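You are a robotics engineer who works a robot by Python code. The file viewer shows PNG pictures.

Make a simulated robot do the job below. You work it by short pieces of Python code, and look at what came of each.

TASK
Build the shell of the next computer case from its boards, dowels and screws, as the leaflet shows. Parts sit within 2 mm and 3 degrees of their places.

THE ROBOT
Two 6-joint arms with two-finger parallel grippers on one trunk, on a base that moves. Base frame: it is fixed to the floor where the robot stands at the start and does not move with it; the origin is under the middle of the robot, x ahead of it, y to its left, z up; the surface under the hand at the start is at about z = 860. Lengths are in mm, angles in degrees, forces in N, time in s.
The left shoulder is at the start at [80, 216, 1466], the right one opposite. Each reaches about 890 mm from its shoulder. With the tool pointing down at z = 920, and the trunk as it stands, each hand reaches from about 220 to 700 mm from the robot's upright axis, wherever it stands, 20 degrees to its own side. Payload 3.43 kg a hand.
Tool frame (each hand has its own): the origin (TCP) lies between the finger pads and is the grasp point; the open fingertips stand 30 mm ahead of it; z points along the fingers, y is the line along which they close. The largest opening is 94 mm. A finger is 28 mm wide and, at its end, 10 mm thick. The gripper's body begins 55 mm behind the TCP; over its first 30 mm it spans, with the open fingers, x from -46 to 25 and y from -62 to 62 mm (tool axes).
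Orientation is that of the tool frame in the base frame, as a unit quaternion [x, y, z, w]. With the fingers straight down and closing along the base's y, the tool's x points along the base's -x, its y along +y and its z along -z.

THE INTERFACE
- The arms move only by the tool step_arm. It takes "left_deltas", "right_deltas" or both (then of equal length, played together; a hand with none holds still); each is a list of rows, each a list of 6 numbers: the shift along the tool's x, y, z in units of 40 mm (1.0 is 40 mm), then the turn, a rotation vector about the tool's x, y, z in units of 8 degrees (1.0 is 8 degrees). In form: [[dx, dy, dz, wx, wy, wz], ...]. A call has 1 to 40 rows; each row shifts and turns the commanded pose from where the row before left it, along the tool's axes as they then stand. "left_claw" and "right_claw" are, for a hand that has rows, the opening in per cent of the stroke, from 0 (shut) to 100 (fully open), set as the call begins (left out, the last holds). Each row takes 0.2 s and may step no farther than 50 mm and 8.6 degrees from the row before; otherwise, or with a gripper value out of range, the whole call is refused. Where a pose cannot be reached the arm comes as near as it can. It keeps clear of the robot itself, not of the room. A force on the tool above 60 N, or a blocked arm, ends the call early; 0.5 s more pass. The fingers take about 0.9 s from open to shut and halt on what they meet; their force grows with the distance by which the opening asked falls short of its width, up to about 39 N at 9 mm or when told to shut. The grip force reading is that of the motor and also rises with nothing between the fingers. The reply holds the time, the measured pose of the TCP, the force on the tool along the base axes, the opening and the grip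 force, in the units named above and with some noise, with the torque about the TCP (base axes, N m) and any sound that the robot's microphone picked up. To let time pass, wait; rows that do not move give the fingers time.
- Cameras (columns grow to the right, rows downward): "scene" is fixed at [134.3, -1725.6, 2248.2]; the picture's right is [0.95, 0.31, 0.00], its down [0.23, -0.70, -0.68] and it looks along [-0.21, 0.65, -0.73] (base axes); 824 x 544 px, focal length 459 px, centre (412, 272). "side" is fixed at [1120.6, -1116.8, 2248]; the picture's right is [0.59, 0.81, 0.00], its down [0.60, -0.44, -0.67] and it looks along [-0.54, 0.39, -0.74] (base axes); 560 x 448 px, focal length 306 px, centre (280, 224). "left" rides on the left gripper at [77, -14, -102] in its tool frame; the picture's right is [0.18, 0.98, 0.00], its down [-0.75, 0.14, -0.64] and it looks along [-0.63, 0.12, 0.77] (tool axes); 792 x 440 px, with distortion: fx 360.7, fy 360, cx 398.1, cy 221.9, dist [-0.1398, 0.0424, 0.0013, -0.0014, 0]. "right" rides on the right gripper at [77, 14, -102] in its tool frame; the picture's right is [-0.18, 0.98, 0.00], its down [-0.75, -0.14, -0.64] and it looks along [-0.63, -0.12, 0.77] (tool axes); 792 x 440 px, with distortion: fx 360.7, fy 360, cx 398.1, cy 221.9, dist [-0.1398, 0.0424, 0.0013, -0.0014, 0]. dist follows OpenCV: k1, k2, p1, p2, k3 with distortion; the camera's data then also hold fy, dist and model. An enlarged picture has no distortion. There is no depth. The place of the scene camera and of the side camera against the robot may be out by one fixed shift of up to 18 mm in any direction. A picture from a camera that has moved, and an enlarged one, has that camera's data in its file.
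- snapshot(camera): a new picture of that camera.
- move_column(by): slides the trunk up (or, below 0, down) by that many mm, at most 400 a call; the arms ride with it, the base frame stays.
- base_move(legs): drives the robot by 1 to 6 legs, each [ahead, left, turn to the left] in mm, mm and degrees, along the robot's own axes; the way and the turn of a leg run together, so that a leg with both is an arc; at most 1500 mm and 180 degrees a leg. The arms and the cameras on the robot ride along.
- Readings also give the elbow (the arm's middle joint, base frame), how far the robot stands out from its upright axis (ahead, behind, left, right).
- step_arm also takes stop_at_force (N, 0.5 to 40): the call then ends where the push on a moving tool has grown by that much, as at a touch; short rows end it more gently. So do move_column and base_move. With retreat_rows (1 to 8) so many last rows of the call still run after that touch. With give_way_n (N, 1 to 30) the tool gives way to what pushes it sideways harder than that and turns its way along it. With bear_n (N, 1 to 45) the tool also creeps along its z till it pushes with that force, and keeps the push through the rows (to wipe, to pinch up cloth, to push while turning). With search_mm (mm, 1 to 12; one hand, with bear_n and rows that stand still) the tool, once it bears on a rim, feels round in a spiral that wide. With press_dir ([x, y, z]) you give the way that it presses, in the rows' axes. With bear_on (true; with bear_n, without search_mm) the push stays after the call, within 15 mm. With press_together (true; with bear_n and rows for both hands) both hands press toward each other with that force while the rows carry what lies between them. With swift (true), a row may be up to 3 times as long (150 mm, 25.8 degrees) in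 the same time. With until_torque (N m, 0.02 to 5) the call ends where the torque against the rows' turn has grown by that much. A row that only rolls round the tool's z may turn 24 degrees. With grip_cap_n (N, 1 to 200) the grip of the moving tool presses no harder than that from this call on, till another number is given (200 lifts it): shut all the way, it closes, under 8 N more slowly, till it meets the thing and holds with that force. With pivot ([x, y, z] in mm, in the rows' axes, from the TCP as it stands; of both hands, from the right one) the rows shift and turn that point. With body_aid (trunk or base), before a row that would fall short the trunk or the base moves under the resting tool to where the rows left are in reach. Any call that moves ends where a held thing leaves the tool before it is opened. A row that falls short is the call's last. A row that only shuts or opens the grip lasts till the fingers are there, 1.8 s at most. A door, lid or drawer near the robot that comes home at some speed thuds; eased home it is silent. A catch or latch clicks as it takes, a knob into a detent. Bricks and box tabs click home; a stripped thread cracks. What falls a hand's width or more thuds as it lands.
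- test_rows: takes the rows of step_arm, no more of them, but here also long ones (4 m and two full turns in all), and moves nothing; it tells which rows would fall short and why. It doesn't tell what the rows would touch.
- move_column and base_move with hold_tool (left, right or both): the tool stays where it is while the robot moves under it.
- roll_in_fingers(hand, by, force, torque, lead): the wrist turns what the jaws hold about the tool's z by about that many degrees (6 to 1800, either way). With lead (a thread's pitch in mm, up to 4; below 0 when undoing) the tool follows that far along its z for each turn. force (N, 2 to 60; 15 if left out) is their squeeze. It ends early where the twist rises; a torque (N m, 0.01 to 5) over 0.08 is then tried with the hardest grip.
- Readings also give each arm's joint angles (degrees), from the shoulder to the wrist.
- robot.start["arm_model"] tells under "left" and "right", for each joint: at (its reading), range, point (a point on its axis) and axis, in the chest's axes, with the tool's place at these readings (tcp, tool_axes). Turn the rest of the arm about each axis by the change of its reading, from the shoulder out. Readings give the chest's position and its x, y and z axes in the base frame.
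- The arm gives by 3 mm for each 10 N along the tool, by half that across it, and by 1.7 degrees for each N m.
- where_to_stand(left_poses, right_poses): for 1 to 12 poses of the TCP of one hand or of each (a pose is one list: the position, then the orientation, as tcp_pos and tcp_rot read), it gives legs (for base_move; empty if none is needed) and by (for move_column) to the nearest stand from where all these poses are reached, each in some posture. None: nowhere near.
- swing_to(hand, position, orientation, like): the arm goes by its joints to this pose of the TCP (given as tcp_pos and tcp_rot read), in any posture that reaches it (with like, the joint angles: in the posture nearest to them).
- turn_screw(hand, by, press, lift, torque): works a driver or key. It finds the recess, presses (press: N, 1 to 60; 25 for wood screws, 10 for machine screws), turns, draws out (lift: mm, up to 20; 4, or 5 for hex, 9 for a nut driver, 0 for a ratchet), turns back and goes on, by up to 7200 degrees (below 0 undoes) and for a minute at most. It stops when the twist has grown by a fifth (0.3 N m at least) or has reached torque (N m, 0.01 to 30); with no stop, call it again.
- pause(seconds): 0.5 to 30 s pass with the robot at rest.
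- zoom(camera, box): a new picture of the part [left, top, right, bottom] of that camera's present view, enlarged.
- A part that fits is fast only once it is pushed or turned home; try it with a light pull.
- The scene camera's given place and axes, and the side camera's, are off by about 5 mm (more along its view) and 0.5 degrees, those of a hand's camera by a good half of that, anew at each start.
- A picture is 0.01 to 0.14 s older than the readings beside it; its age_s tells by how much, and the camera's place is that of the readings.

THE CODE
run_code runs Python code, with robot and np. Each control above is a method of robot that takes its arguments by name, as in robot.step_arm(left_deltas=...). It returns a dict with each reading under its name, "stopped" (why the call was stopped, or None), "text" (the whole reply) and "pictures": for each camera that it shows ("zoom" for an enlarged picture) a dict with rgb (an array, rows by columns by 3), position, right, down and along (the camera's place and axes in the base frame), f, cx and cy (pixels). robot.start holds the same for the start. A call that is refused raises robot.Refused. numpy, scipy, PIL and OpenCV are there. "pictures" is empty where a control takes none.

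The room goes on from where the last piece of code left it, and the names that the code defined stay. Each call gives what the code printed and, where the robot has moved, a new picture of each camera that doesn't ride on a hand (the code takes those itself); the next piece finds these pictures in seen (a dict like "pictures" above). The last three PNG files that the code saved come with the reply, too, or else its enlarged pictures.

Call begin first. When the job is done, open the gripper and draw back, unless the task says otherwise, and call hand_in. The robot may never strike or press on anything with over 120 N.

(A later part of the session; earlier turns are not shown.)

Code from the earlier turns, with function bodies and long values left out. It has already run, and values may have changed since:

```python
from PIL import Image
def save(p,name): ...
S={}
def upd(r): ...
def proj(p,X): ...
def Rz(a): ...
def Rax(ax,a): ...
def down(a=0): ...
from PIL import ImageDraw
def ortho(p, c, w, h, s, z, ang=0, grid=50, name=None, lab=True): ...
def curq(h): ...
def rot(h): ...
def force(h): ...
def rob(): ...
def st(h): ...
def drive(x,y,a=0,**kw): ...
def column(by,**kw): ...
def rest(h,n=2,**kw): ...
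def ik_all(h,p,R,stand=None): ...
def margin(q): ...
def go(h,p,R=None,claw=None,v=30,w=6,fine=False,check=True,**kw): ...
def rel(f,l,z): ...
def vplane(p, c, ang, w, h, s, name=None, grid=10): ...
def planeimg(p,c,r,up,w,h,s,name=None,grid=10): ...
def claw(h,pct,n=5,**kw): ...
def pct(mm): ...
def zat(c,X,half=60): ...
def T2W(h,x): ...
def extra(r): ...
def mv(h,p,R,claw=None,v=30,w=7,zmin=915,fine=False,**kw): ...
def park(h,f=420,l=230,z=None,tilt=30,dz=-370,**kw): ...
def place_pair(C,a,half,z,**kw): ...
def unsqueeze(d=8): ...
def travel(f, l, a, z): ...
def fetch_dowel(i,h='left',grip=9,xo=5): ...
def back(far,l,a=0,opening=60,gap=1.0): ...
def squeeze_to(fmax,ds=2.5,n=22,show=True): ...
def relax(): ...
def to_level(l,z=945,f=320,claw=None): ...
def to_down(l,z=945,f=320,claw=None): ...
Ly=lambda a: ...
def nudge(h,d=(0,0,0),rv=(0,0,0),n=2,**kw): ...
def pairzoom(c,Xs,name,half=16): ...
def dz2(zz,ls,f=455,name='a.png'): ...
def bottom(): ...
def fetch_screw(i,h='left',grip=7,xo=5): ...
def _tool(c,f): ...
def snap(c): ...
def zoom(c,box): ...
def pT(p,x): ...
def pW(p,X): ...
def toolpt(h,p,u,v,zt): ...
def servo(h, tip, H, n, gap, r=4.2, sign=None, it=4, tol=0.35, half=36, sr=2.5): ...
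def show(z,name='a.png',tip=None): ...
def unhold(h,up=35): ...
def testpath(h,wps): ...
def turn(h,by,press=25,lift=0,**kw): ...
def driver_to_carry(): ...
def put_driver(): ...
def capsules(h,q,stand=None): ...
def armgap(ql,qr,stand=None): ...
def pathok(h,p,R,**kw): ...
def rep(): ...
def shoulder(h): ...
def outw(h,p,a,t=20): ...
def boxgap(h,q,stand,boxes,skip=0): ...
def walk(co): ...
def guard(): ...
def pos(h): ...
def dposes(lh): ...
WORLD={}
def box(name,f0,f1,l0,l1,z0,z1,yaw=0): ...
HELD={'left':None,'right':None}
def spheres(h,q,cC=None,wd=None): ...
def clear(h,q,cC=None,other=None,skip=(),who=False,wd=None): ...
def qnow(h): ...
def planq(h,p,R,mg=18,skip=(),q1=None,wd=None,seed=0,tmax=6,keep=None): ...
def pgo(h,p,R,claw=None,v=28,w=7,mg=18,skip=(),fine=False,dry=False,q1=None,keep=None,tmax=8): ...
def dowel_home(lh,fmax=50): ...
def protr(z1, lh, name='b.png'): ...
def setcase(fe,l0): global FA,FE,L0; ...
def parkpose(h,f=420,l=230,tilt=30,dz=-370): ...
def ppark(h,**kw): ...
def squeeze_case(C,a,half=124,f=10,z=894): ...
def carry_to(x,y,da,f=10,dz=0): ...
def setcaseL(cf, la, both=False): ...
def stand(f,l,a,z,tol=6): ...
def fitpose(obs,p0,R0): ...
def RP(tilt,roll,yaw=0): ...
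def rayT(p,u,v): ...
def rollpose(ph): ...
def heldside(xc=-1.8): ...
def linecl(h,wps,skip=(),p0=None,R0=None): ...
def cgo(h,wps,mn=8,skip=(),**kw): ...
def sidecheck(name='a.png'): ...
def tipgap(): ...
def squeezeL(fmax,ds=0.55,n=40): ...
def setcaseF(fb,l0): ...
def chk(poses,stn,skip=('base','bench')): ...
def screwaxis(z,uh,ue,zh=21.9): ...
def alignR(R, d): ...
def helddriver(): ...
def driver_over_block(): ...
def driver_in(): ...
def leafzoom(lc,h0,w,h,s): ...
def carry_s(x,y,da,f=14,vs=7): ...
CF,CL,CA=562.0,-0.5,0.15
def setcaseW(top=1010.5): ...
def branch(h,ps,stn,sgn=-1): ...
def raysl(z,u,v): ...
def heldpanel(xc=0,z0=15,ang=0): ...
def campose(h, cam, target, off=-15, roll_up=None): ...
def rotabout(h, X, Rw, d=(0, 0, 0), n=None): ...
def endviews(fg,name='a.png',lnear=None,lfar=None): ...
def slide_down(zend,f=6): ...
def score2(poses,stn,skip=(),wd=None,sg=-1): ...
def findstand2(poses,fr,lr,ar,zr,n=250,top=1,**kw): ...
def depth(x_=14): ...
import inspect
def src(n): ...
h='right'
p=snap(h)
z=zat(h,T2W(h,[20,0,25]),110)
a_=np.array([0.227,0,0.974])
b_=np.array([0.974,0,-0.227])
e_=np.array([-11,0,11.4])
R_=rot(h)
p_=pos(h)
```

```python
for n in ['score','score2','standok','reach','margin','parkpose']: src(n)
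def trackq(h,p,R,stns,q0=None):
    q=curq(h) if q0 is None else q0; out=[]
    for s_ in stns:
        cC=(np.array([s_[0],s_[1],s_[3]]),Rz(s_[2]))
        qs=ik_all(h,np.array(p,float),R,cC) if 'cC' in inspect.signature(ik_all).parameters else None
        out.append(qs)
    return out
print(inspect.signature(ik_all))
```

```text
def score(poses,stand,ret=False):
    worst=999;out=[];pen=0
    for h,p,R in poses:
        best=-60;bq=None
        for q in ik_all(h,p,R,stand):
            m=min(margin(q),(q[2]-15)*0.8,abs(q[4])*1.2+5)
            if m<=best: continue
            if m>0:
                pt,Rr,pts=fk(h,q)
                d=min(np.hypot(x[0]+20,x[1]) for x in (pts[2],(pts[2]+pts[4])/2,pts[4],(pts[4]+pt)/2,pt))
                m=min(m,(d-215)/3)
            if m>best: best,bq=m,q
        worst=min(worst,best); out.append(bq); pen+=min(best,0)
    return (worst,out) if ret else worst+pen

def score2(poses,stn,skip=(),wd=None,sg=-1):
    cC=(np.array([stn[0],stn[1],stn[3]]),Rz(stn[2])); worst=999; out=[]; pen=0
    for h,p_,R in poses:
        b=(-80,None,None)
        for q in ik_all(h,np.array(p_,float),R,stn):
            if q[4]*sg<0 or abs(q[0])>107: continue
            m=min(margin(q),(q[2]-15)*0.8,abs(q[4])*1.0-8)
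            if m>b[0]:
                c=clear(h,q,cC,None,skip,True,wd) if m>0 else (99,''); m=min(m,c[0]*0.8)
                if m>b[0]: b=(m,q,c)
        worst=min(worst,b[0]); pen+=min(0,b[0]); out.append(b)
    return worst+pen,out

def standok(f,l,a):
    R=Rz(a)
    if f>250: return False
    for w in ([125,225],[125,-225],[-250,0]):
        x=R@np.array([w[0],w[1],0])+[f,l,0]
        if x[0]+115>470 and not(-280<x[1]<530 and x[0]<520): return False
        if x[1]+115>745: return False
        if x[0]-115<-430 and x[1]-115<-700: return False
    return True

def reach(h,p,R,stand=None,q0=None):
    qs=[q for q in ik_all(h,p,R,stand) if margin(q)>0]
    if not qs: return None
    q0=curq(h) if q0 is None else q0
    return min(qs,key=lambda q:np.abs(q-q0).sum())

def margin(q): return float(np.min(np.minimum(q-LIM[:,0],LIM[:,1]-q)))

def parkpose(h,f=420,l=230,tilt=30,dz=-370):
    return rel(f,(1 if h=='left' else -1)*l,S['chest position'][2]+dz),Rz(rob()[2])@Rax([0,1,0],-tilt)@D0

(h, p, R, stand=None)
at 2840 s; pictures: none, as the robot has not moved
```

```python
def track(h,p,R,stns):
    q=curq(h); out=[]
    for s_ in stns:
        qs=ik_all(h,np.array(p,float),R,s_)
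        if not qs: out.append(None); continue
        q=min(qs,key=lambda x:np.abs(x-q).sum()); cC=(np.array([s_[0],s_[1],s_[3]]),Rz(s_[2]))
        c=clear(h,q,cC,None,(),True); out.append((q.round().astype(int).tolist(),round(margin(q)),round(c[0]),c[1]))
    return out
s0=np.array([236,108,62.7,1480]); 
for s1,P in (([40,330,-12,1480],[720,290,1120]),([40,330,-12,1480],[680,270,1120]),([60,250,0,1480],[700,270,1120])):
    s1=np.array(s1,float)
    print(s1,P)
    for t,o in zip(np.linspace(0,1,6),track('right',P,RP(2,90,74),[s0+(s1-s0)*t for t in np.linspace(0,1,6)])): print('  ',round(t,1),o)
for P,PL in (([620,265,1100],[585,420,1100]),([680,270,1120],[645,425,1120]),([650,100,1120],[615,255,1120]),([650,-100,1120],[615,55,1120])):
    poses=[('right',P,RP(0,90,76)),('left',PL,RP(0,90,0))]
    s_=findstand2(poses,(-60,160),(P[1]-250,min(420,P[1]+250)),(-40,40),(1400,1503),n=150)
```

```text
[  40.  330.  -12. 1480.] [720, 290, 1120]
   0.0 ([59, -25, 120, 86, -70, 6], 27, -70, 'body')
   0.2 ([42, -16, 114, 85, -68, 9], 33, -10, 'body')
   0.4 ([27, -5, 104, 84, -69, 10], 43, 42, 'yellow')
   0.6 ([13, 8, 89, 85, -70, 8], 45, 42, 'yellow')
   0.8 ([1, 23, 67, 88, -72, 1], 43, 42, 'yellow')
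   1.0 None
[  40.  330.  -12. 1480.] [680, 270, 1120]
   0.0 ([65, -32, 124, 87, -77, 3], 23, -111, 'body')
   0.2 ([46, -23, 118, 86, -73, 7], 29, -48, 'body')
   0.4 ([30, -12, 110, 85, -72, 9], 37, 19, 'body')
   0.6 ([16, 1, 97, 85, -73, 9], 42, 41, 'yellow')
   0.8 ([3, 16, 78, 87, -74, 5], 41, 41, 'yellow')
   1.0 ([-9, 36, 46, 90, -77, -8], 38, 41, 'yellow')
[  60.  250.    0. 1480.] [700, 270, 1120]
   0.0 ([65, -28, 122, 87, -76, 4], 25, -92, 'body')
   0.2 ([47, -21, 117, 86, -71, 8], 30, -38, 'body')
   0.4 ([31, -11, 110, 85, -68, 10], 37, 20, 'body')
   0.6 ([18, -1, 99, 84, -68, 10], 47, 41, 'yellow')
   0.8 ([7, 11, 84, 86, -68, 7], 47, 41, 'yellow')
   1.0 ([-4, 25, 64, 88, -70, 0], 45, 41, 'yellow')
28.4 [  39.  381.  -12. 1415.]
      ([-2, 25, 71, 90, -86, 6], 35, 'sideA')
      ([-24, -13, 118, -70, -38, -25], 51, 'body')
29.0 [  64.  392.  -12. 1405.]
      ([-2, 31, 66, 89, -86, 7], 52, 'yellow')
      ([-21, -7, 118, -61, -38, -35], 47, 'body')
29.3 [  28.  219.  -11. 1400.]
      ([-1, 32, 66, 89, -86, 8], 56, 'pfront')
      ([-21, -6, 118, -59, -38, -38], 48, 'body')
29.0 [  55.    3.   -3. 1400.]
      ([7, 22, 83, 89, -86, 14], 48, 'sideB')
      ([-28, -6, 117, -58, -37, -38], 44, 'sideA')
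at 2840 s; pictures: none, as the robot has not moved
```

```python
s1=np.array([50,370,-12,1480.])
for o in track('right',pos('right'),rot('right'),[s0+(s1-s0)*t for t in np.linspace(0,0.45,4)]): print(o)
def arcleg(x,y,a):
    # one leg (an arc) to the given stand
    p=rob(); da=a-p[2]; d=Rz(p[2]).T@np.array([x-p[0],y-p[1],0]); return d,da
sm=s0+(s1-s0)*0.45; print(sm)
r=upd(robot.base_move(legs=[[0,0,float(sm[2]-rob()[2])]],hold_tool='right')); print(r['stopped'],extra(r),rob()); print(st('right'))
```

```text
([59, -4, 103, 85, -71, 10], 44, 44, 'yellow')
([48, 2, 96, 85, -71, 9], 44, 44, 'yellow')
([37, 9, 87, 86, -71, 7], 44, 44, 'yellow')
([26, 18, 75, 87, -71, 4], 44, 44, 'yellow')
[ 152.3    225.9     29.085 1480.   ]
None  [235.085 102.969  29.4  ]
right p=[ 849.7  298.3 1120.8] z=[ 0.271  0.962 -0.034] y=[0.006 0.033 0.999] F=[ 0.1  0.3 -1.7] T=[-0.18 -0.    0.  ] w=3.4 g=39.0 J=[  8.   8.  88.  83. -54.   9.]
at 2845 s; pictures: scene, side
```

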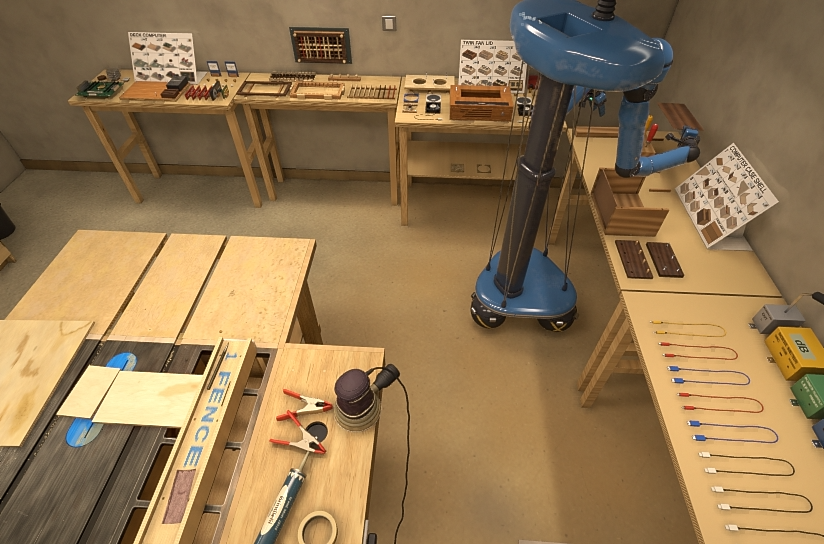

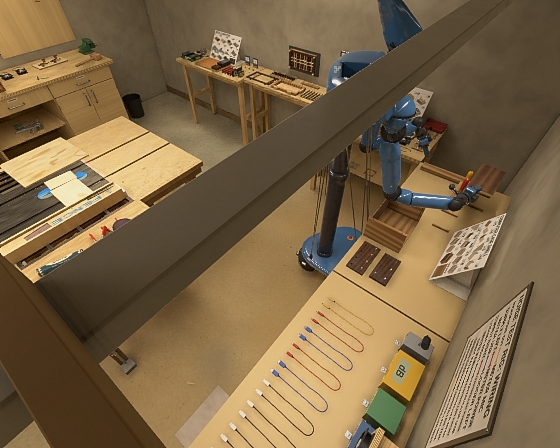

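```python
r=drive(130,255,rob()[2],hold_tool='right'); print(st('right'))
print(linecl('right',[([690,275,1125],RP(1,90,76))]))
print(pos('left'))
```

```text
drive None  [136.  248.5  29.3]
right p=[ 853.6  292.7 1119.7] z=[ 0.267  0.963 -0.034] y=[0.008 0.033 0.999] F=[-0.  -0.1 -1.7] T=[-0.2   0.02 -0.04] w=3.4 g=38.9 J=[ 30.  22.  69.  88. -75.   1.]
[(43, 'yellow', 35)]
[ 388.233  652.946 1114.7  ]
at 2849 s; pictures: scene, side
```

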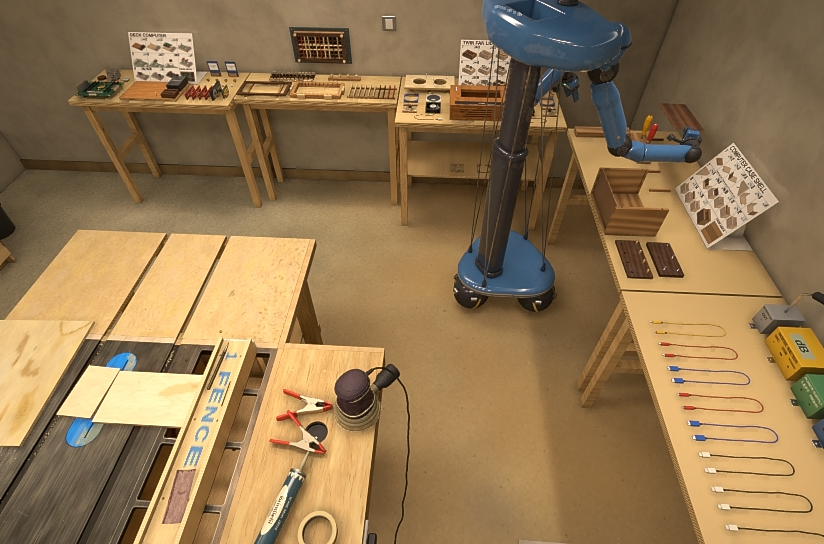

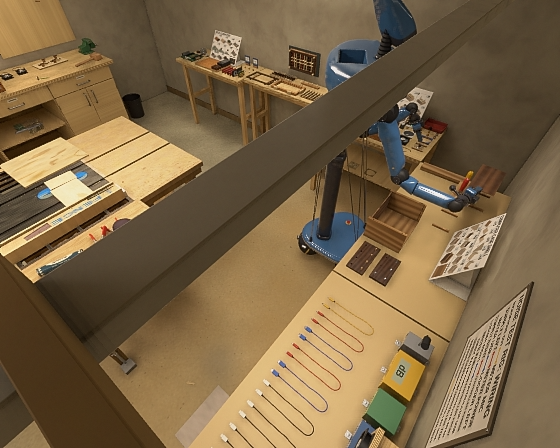

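```python
go('right',[690,275,1125],RP(1,90,76),v=12,w=2)
r=upd(robot.base_move(legs=[[0,0,-19.0]],hold_tool='right')); print(r['stopped'],extra(r),rob(),pos('left'))
r=drive(50,372,rob()[2],hold_tool='right'); print(st('right'),pos('left'))
r=upd(robot.base_move(legs=[[0,0,float(-12-rob()[2])]],hold_tool='right')); print(r['stopped'],extra(r),rob(),pos('left'))
print(st('right')); save(snap('left'),'a.png')
```

```text
None  [138.446 250.323  10.7  ] [ 504.062  550.405 1114.9  ]
drive None  [ 51.5 367.   10.7]
right p=[ 689.8  273.9 1124.4] z=[ 0.238  0.971 -0.014] y=[0.001 0.014 1.   ] F=[ 0.4  0.1 -1. ] T=[-0.22  0.02  0.02] w=3.4 g=38.8 J=[ 22.  21.  71.  89. -88.   2.] [ 418.121  669.193 1113.7  ]
None  [ 49.408 365.399 -12.4  ] [ 507.212  502.343 1114.2  ]
right p=[ 691.4  270.6 1124.6] z=[ 0.24   0.971 -0.014] y=[0.002 0.014 1.   ] F=[ 0.3  0.3 -1.6] T=[-0.21  0.04 -0.02] w=3.4 g=39.1 J=[ -6.  40.  39.  91. -83. -11.]
at 2863 s; pictures: scene, side, a.png
```

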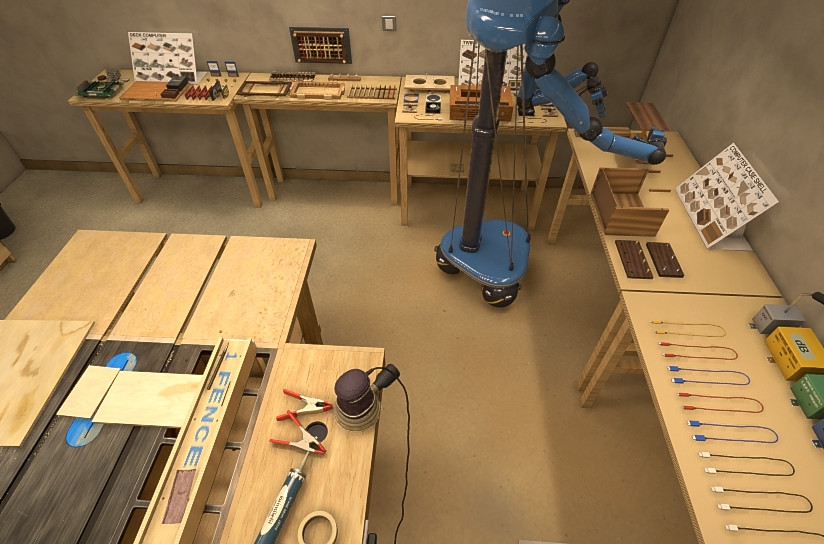

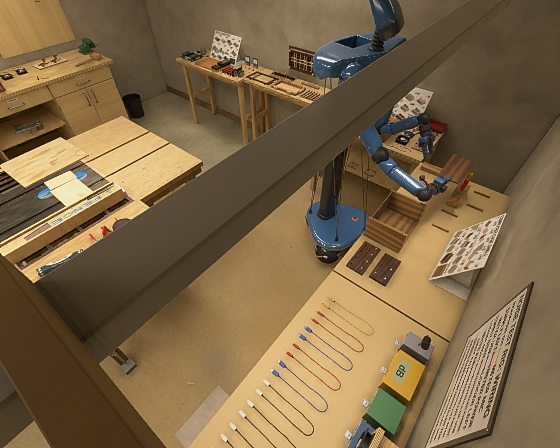

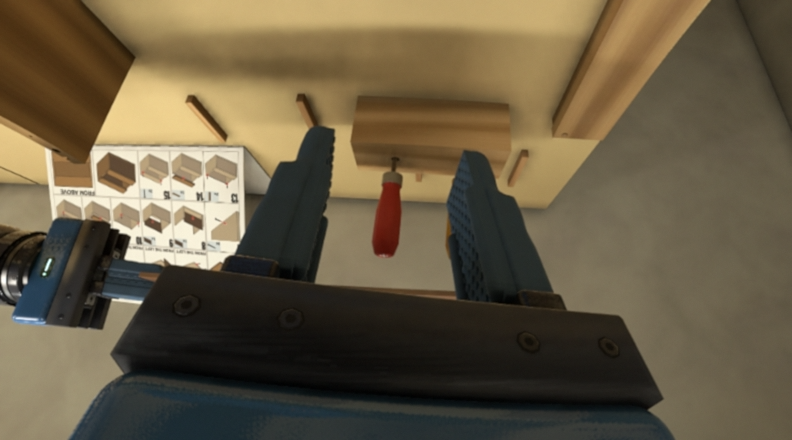

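```python
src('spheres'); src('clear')
pc=T2W('right',e_+a_*140); print('panel centre',pc, rot('right')@a_)
for cam in ([560,430,1350],[540,430,1320],[500,430,1300]):
    for off in (-15,-8):
        P,R=campose('left',cam,pc,off)
        try:
            pgo('left',P,R,dry=True); print(cam,off,P.round(),'ok')
        except Exception as ex: print(cam,off,P.round(),ex)
```

```text
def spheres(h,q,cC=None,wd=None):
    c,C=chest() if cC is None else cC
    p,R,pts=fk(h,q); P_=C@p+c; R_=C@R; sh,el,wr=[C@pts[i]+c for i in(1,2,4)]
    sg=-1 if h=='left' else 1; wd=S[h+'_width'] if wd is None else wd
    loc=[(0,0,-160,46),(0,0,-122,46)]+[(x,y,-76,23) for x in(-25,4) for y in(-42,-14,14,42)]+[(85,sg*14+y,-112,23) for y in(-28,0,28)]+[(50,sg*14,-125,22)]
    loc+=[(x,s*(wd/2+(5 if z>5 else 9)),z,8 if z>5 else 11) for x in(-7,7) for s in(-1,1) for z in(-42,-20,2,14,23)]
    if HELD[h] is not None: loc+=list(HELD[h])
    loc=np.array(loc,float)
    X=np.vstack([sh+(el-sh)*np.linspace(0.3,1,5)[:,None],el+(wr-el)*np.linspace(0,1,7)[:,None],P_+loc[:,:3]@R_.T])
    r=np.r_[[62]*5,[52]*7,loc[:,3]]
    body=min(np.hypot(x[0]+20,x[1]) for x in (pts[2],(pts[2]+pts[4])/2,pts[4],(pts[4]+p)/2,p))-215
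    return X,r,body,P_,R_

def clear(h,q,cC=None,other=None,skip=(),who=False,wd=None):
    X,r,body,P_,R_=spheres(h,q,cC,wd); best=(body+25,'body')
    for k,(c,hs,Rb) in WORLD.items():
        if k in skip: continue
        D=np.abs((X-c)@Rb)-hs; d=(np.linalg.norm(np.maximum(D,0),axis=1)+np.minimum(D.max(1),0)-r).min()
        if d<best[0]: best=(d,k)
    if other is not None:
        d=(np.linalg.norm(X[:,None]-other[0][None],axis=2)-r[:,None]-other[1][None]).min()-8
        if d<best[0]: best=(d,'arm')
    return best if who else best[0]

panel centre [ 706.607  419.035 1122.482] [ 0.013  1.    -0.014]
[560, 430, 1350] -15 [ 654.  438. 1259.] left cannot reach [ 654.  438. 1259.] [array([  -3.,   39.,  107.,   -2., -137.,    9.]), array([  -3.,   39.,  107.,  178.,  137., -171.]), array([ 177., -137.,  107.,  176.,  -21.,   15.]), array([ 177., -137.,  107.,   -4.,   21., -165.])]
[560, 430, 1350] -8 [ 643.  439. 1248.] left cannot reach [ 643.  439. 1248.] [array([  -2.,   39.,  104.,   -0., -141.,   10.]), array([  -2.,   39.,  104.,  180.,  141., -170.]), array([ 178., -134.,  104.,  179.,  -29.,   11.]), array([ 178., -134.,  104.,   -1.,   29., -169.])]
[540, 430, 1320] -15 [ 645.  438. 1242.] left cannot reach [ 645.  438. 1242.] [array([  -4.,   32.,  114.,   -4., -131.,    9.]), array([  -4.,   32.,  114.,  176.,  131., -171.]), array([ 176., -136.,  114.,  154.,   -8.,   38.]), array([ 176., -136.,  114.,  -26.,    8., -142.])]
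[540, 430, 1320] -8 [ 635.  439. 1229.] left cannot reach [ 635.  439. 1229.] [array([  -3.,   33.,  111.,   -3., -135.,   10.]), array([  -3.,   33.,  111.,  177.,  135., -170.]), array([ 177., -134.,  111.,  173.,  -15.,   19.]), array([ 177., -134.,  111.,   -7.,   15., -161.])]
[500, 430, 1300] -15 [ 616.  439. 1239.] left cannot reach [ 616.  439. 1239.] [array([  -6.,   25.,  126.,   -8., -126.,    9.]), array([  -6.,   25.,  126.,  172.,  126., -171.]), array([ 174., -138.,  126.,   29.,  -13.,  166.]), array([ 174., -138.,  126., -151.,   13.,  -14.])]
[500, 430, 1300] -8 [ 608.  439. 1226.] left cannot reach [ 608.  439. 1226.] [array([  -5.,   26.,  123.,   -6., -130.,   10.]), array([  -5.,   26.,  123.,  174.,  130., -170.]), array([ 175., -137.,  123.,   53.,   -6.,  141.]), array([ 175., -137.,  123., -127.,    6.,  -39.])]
at 2863 s; pictures: none, as the robot has not moved
```

```python
column(-40,hold_tool='right'); print(st('right'))
pc=T2W('right',e_+a_*140); print(pc)
pgo('left',[560,420,pc[2]+25],RP(0,90,0),claw=pct(30),v=22); rest('left',2)
p=snap('left'); I=Image.fromarray(np.asarray(p['rgb']).astype(np.uint8)); dr=ImageDraw.Draw(I)
C4=[T2W('right',e_+a_*u+b_*v) for u,v in((0,-67),(0,67),(281,67),(281,-67))]; print(np.round(C4,1))
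for A,B in zip(C4,C4[1:]+C4[:1]):
    X=A+(B-A)*np.linspace(0,1,20)[:,None]; uv=proj(p,X); ok=((X-p['position'])@p['along'])>30
    dr.line([tuple(x) for x in uv[ok]],fill=(0,255,0))
I.save('a.png'); save(p,'b.png'); print(st('left'))
```

```text
col None  1443.0
right p=[ 691.6  270.5 1124.6] z=[ 0.24   0.971 -0.014] y=[0.005 0.013 1.   ] F=[ 0.3 -0.1 -1.2] T=[-0.16  0.03  0.  ] w=3.4 g=39.1 J=[ -6.  37.  51.  89. -83.  -2.]
[ 706.77   418.887 1122.547]
[[ 772.   277.9 1124. ]
 [ 638.   279.8 1124.5]
 [ 642.   560.8 1120.6]
 [ 776.   558.9 1120.2]]
left p=[ 558.8  421.  1146.8] z=[ 1.     0.003 -0.001] y=[ 0.001 -0.001  1.   ] F=[-0.3  0.4 -1.2] T=[ 0.02 -0.01 -0.01] w=30.0 g=0.1 J=[-26. -20. 127. -70. -42. -27.]
at 2869 s; pictures: scene, side, a.png, b.png
```

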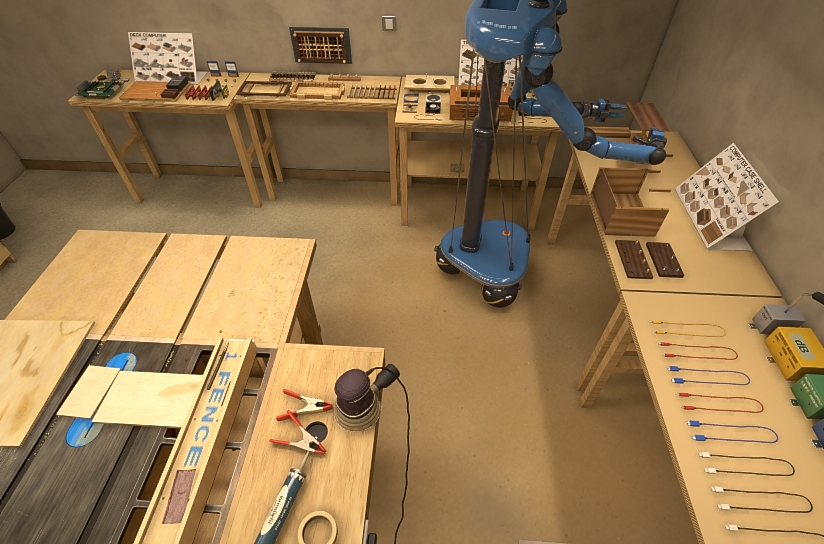

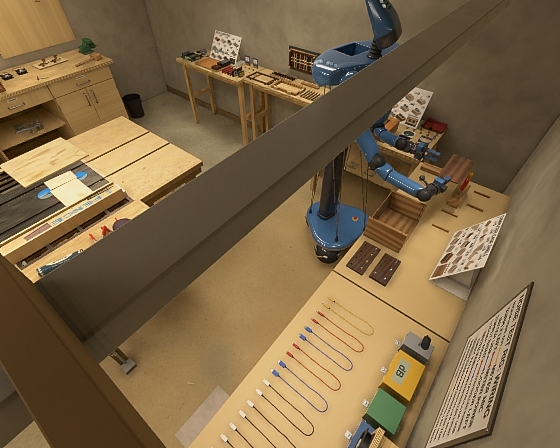

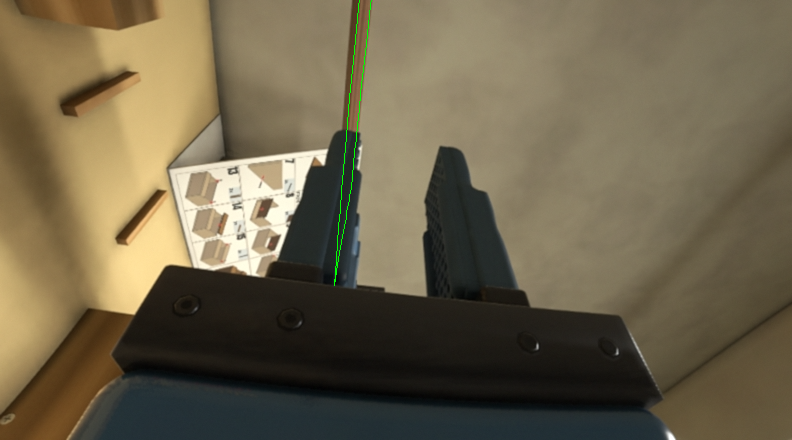

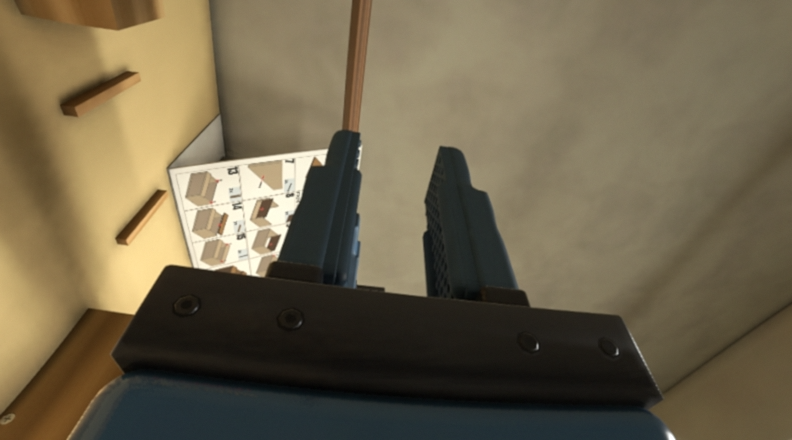

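```python
def drawpoly(p,C4,I=None,col=(0,255,0)):
    I=I or Image.fromarray(np.asarray(p['rgb']).astype(np.uint8)); dr=ImageDraw.Draw(I)
    C4=[np.array(c,float) for c in C4]
    for A,B in zip(C4,C4[1:]+C4[:1]):
        X=A+(B-A)*np.linspace(0,1,20)[:,None]; uv=proj(p,X); D=(X-p['position']); ok=(D@p['along'])>0.55*np.linalg.norm(D,axis=1)
        if ok.sum()>1: dr.line([tuple(x) for x in uv[ok]],fill=col)
    return I
pgo('left',[560,420,1225],RP(5,150,0),claw=pct(12),v=22); rest('left',2)
p=snap('left'); C4=[T2W('right',e_+a_*u+b_*v+[0,2,0]) for u,v in((0,-67),(0,67),(281,67),(281,-67))]
drawpoly(p,C4).save('a.png'); ortho(p,[690,420,1124],330,260,3,1124,name='b.png',grid=20); print(st('left'))
```

```text
left p=[ 560.8  419.7 1223.5] z=[ 0.996 -0.001 -0.087] y=[ 0.043 -0.866  0.498] F=[ 0.5 -0.1  0.1] T=[-0.03 -0.01  0.02] w=12.1 g=0.1 J=[ -26.  -13.  140.  -48.  -55. -113.]
at 2872 s; pictures: scene, side, a.png, b.png
```

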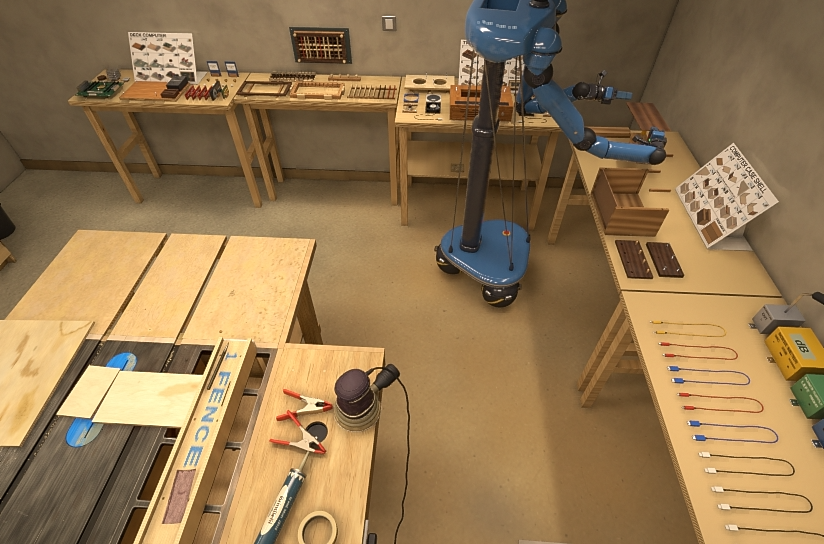

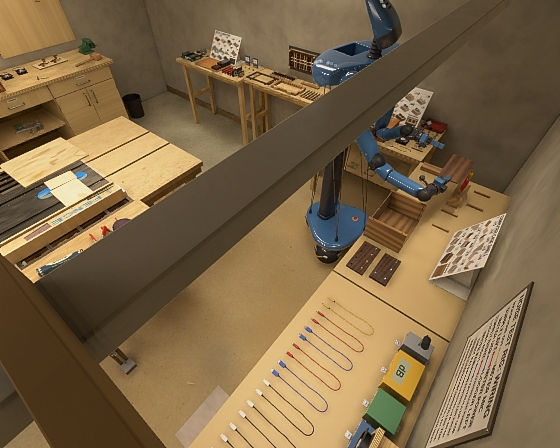

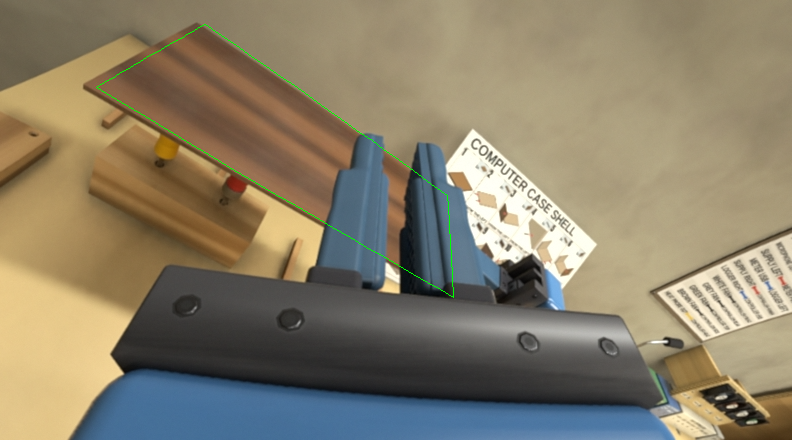

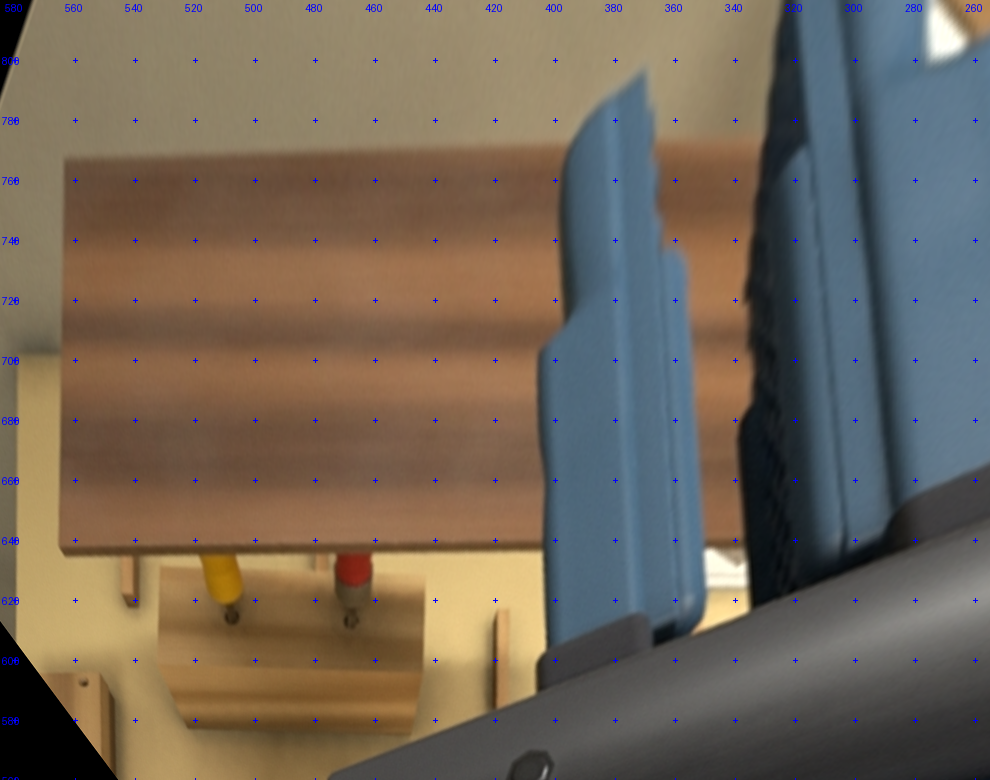

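```python
Rw=Rax([1,0,0],2.0); rotabout('right',pos('right'),Rw); print(st('right'))
pgo('left',[590,424,1126],RP(0,90,-0.8),claw=pct(30),v=20,mg=10); rest('left',2); print(st('left'))
z=zat('left',[641,424,1125],130)
A=planeimg(z,[641,424,1125],[0,-1,0],[0,0,1],200,40,5,grid=10); A.save('a.png'); save(z,'b.png')
```

```text
right p=[ 691.5  271.  1125.1] z=[0.241 0.97  0.02 ] y=[ 0.003 -0.021  1.   ] F=[-0.4 -0.5 -1.2] T=[-0.19  0.01  0.01] w=3.4 g=39.0 J=[ -6.  37.  49.  92. -83.  -3.]
left p=[ 588.4  422.9 1126.7] z=[ 1.    -0.014  0.004] y=[-0.004 -0.001  1.   ] F=[ 0.3  0.2 -1. ] T=[0.   0.01 0.03] w=29.9 g=0.1 J=[-20. -17. 121. -69. -34. -26.]
at 2876 s; pictures: scene, side, a.png, b.png
```

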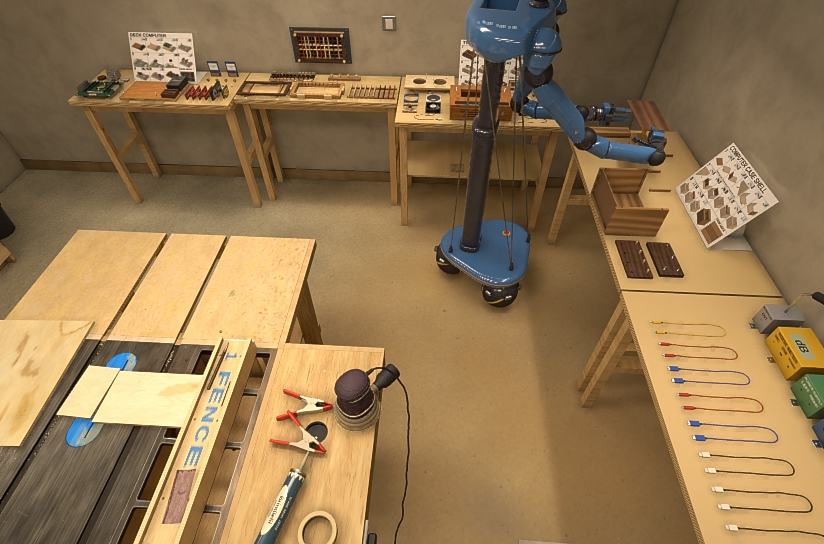

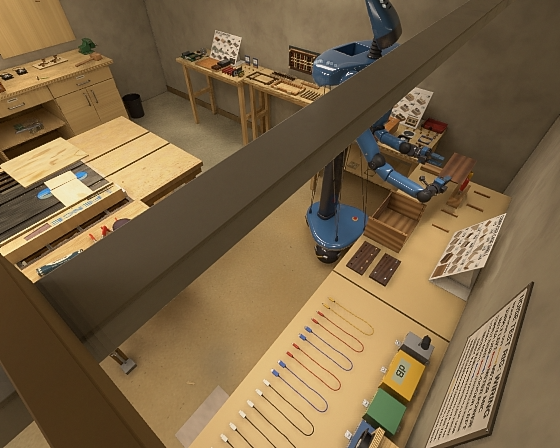

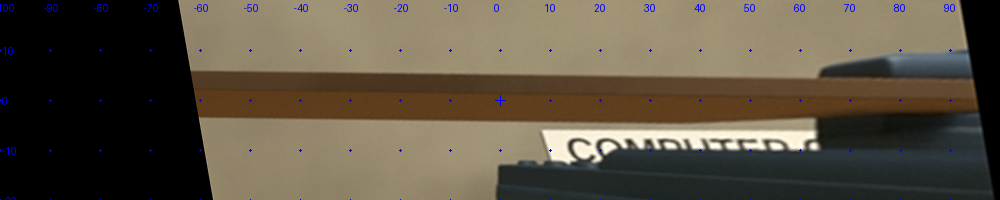

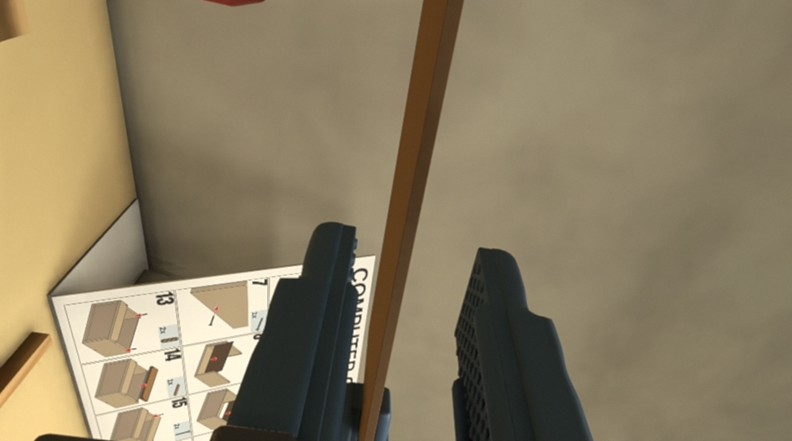

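```python
Rl=Rax([1,0,0],0.5)@RP(-0.6,90,-0.8)
go('left',[659,424,1128.6],Rl,v=8,fine=0.6); print(st('left'),st('right'))
for w in (18,12,9):
    claw('left',pct(w),2); print(w,force('left').round(1),force('right').round(1),S['left_width'])
z=zat('left',T2W('left',[10,0,20]),110); save(z,'a.png')
```

```text
left p=[ 659.7  423.4 1128. ] z=[ 1.    -0.018  0.007] y=[-0.008 -0.011  1.   ] F=[0.2 1.1 0.5] T=[ 0.02 -0.01  0.  ] w=29.9 g=0.0 J=[-14.  -7. 112. -61. -29. -33.] right p=[ 691.2  270.8 1124.8] z=[0.241 0.97  0.02 ] y=[ 0.003 -0.021  1.   ] F=[ 0.7 -0.7 -0.9] T=[-0.19  0.04  0.04] w=3.4 g=39.4 J=[ -6.  37.  49.  92. -83.  -3.]
18 [0.3 0.6 0.9] [ 0.1  0.2 -1. ] 18.1
12 [ 0.4  0.5 -0.6] [-0.7 -0.2 -1.9] 12.2
9 [-1.1 -0.1  0.3] [ 0.2 -0.4 -1.6] 9.2
at 2884 s; pictures: scene, side, a.png
```

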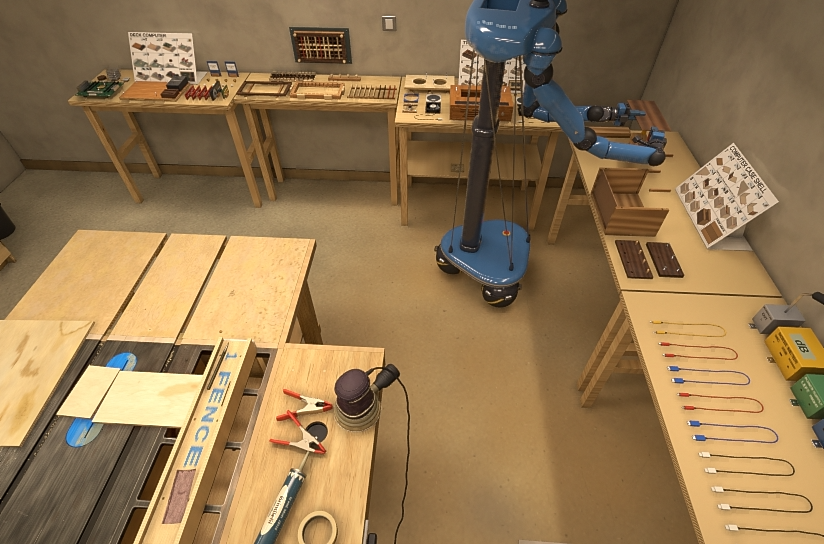

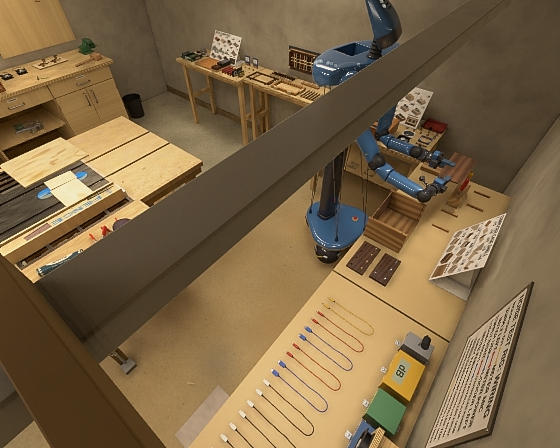

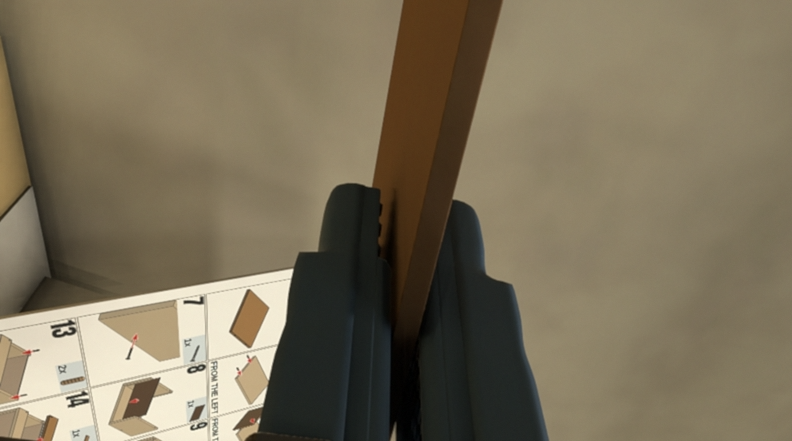

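```python
claw('left',0,5); print(st('left')); print(st('right'))
if S['left_width']>6 and S['left_width']<10:
    claw('right',pct(10),3); claw('right',pct(30),3); print(st('left'))
    HELD['right']=None; HELD['left']=heldpanel(0,-18)
    go('right',pos('right')-rot('right')[:,2]*50,v=10); print(st('left'))
    save(snap('right'),'a.png')
```

```text
left p=[ 658.9  421.9 1126.8] z=[ 1.    -0.014  0.002] y=[-0.002 -0.014  1.   ] F=[-1.1  0.7 -0.5] T=[ 0.12  0.1  -0.02] w=7.6 g=38.5 J=[-13.  -7. 112. -60. -29. -34.]
right p=[ 691.1  270.8 1125.1] z=[0.24  0.971 0.023] y=[ 0.004 -0.024  1.   ] F=[ 0.8 -0.1  0.6] T=[-0.08 -0.03 -0.01] w=3.4 g=39.0 J=[ -6.  37.  49.  92. -83.  -3.]
left p=[ 658.9  422.  1127. ] z=[ 1.    -0.015  0.003] y=[-0.003 -0.013  1.   ] F=[-0.4  0.2  0.6] T=[0.   0.08 0.01] w=7.6 g=38.8 J=[-14.  -7. 112. -61. -29. -34.]
left p=[ 658.9  421.8 1127. ] z=[ 1.    -0.015  0.003] y=[-0.003 -0.013  1.   ] F=[-0.3  0.4  0.5] T=[0.01 0.04 0.02] w=7.6 g=38.7 J=[-14.  -7. 112. -61. -29. -34.]
at 2890 s; pictures: scene, side, a.png
```

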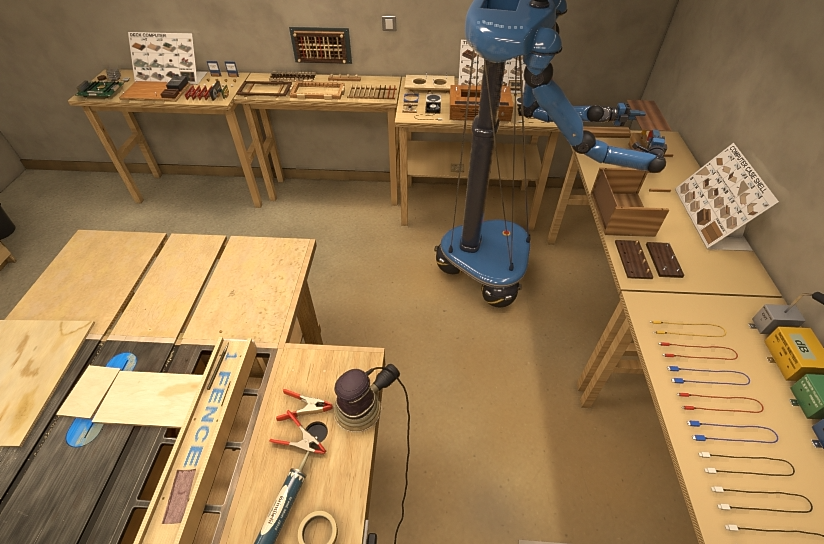

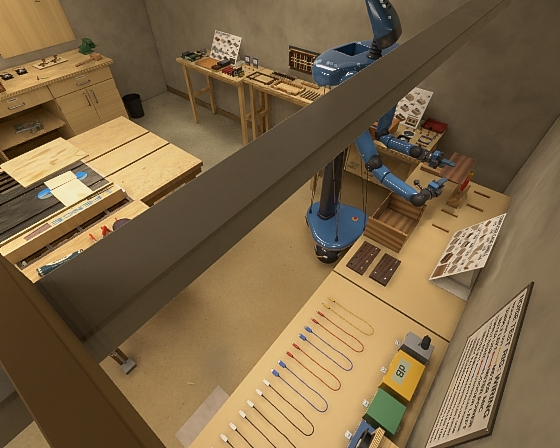

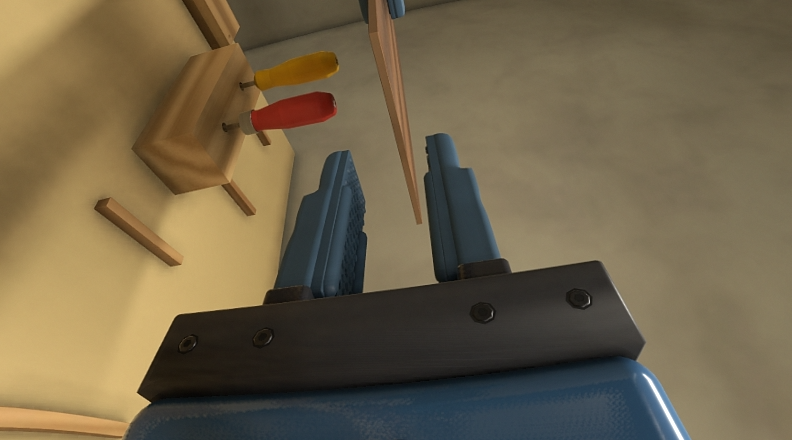

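```python
BG=659.5
ppark('right',claw=pct(12))
poses=[('left',[BG,CL,1145],down(-90)),('left',[BG,CL,992],down(-90)),('right',)+campose('right',[385,0,1095],[BG,0,1020],-17),('right',)+campose('right',[BG-14,-330,1085],[BG,-140,1010],-14)]
for q_ in poses: print(np.round(q_[1]))
print(score2(poses,[10,-56,5,1503],skip=('sideA','sideB','base')))
s_=findstand2(poses,(-60,120),(-250,150),(-25,30),(1440,1503),n=150,skip=('sideA','sideB','base'))
```

```text
[ 660.   -0. 1145.]
[660.  -0. 992.]
[ 516.  -15. 1094.]
[ 670. -203. 1063.]
(-160, [(8.236543573907667, array([ -20.764,   49.034,   57.717,    0.014, -106.763,  -74.244]), (np.float64(138.82807058845316), 'trays')), (-80, None, None), (np.float64(32.08981795034106), array([-40.446,   0.391, 110.333, -36.351, -72.295,  44.389]), (np.float64(40.11227243792632), 'body')), (19.488099287897853, array([ 13.127,  35.029,  58.842,  43.327, -95.512, -90.192]), (np.float64(136.3942941123628), 'trays'))])
6.0 [  14. -134.   11. 1485.]
      ([-20, 51, 58, 0, -108, -81], 139, 'trays')
      ([-20, 54, 23, 0, -77, -81], 13, 'bench')
      ([-44, 6, 107, -41, -80, 50], 34, 'body')
      ([13, 29, 72, 43, -96, -80], 136, 'trays')
at 2894 s; pictures: scene, side
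```

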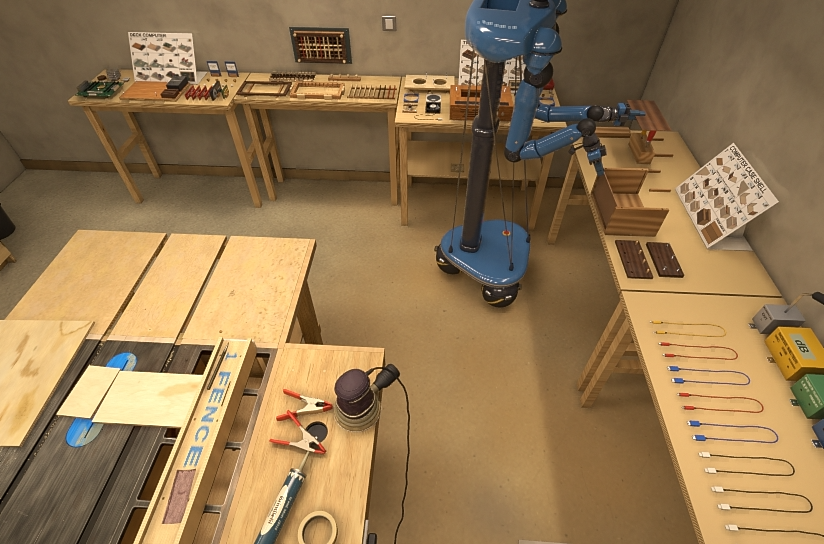

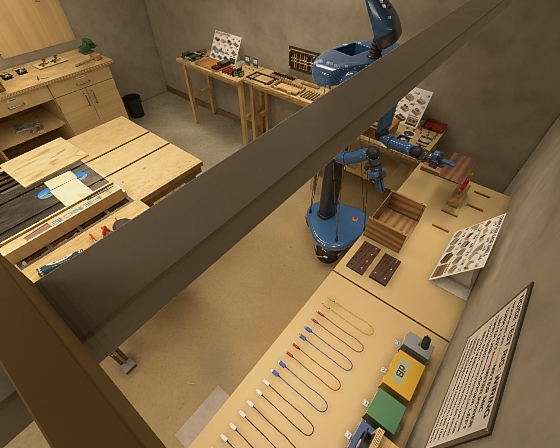

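```python
for stn in ([16,-120,10,1490],[20,-100,8,1495],[25,-70,5,1500]):
    print(stn,[(None if b[1] is None else b[1].round().astype(int).tolist()) for b in score2(poses,stn,skip=('sideA','sideB','base','bench'))[1]])
column(1492-S['chest position'][2])
print(pos('left'),pos('right'))
go('left',rel(560,200,1180),Rz(rob()[2])@RP(0,90,0),v=15,w=3)
stand(20,-105,8,1492); print(rob(),S['chest position'],pos('left'),pos('right'))
```

```text
[16, -120, 10, 1490] [[-20, 50, 59, 0, -109, -80], [-20, 52, 26, 0, -78, -80], [-44, 5, 107, -41, -78, 50], [13, 29, 71, 44, -96, -82]]
[20, -100, 8, 1495] [[-20, 48, 62, 0, -110, -78], [-20, 49, 32, 0, -81, -78], [-44, 3, 109, -40, -77, 49], [12, 30, 69, 44, -97, -84]]
[25, -70, 5, 1500] [[-20, 45, 65, 0, -111, -75], [-20, 45, 38, 0, -83, -75], [-44, 1, 111, -38, -75, 47], [12, 32, 65, 44, -97, -87]]
col None  1490.8
[ 659.167  424.392 1175.5  ] [ 410.044   48.657 1122.   ]
drive None  [ 19.7 -96.9   7.5]
[ 19.673 -96.904   7.5  ] [44.3, -85.2, 1490.9] [ 550.633  171.95  1179.3  ] [ 465.159 -273.547 1122.9  ]
at 2901 s; pictures: scene, side
```

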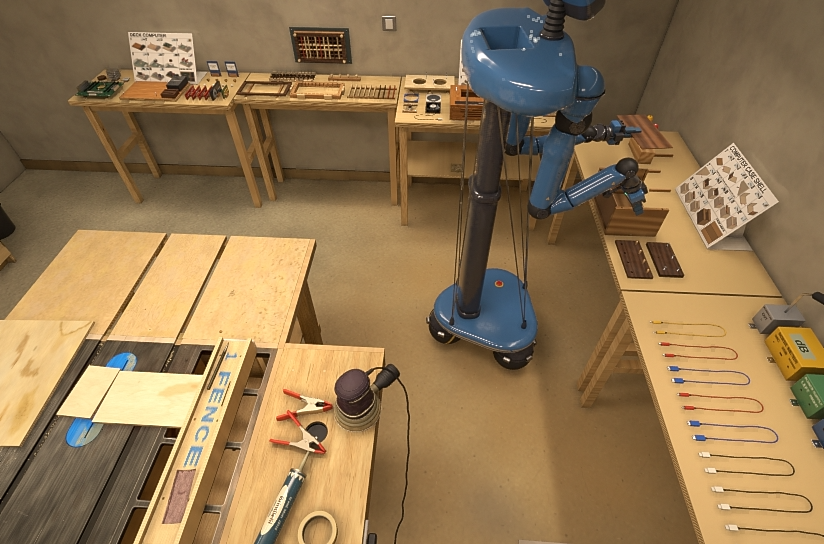

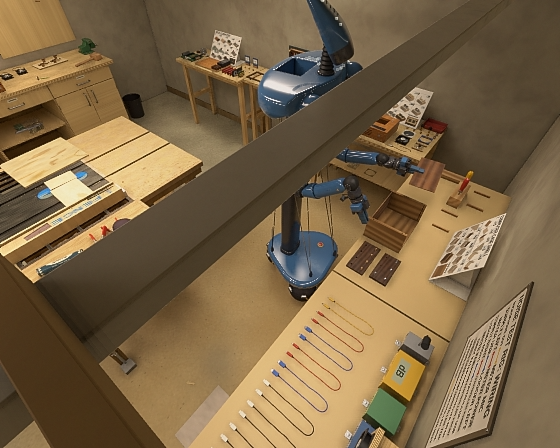

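```python
wps=[([665,30,1175],RP(60,90,0)),([BG,CL,1152],down(-90))]
print(np.allclose(RP(90,90,0),down(-90),atol=1e-6), linecl('left',wps))
cgo('left',wps,mn=10,v=15,w=5); rest('left',2); print(st('left'))
pgo('right',*campose('right',[385,0,1095],[BG,0,1020],-17)); rest('right',2)
p=snap('right'); save(p,'b.png'); vplane(p,[BG,0,1050],0,340,220,3,'a.png',grid=10)
```

```text
True [(38, 'body', 20), (23, 'sideA', 4)]
  clearance [(38, 'body', 20), (23, 'sideA', 4)]
left p=[ 659.3    0.2 1153.4] z=[ 0.003  0.002 -1.   ] y=[ 1.    -0.005  0.003] F=[-1. -0. -2.] T=[-0.    0.03  0.03] w=7.6 g=39.1 J=[ -20.   48.   64.   -0. -112.  -78.]
Traceback (most recent call last):
  File "code275", line 4, in <module>
    pgo('right',*campose('right',[385,0,1095],[BG,0,1020],-17)); rest('right',2)
    ~~~^^^^^^^^^^^^^^^^^^^^^^^^^^^^^^^^^^^^^^^^^^^^^^^^^^^^^^^^
  File "code152", line 77, in pgo
    P_,kind=planq(h,p,R,mg,skip,q1,wd,keep=keep,tmax=tmax); c,C=chest()
            ~~~~~^^^^^^^^^^^^^^^^^^^^^^^^^^^^^^^^^^^^^^^^^
Stop: right goal collides (np.float64(-25.61177047208909), 'arm')
at 2907 s; pictures: scene, side
```

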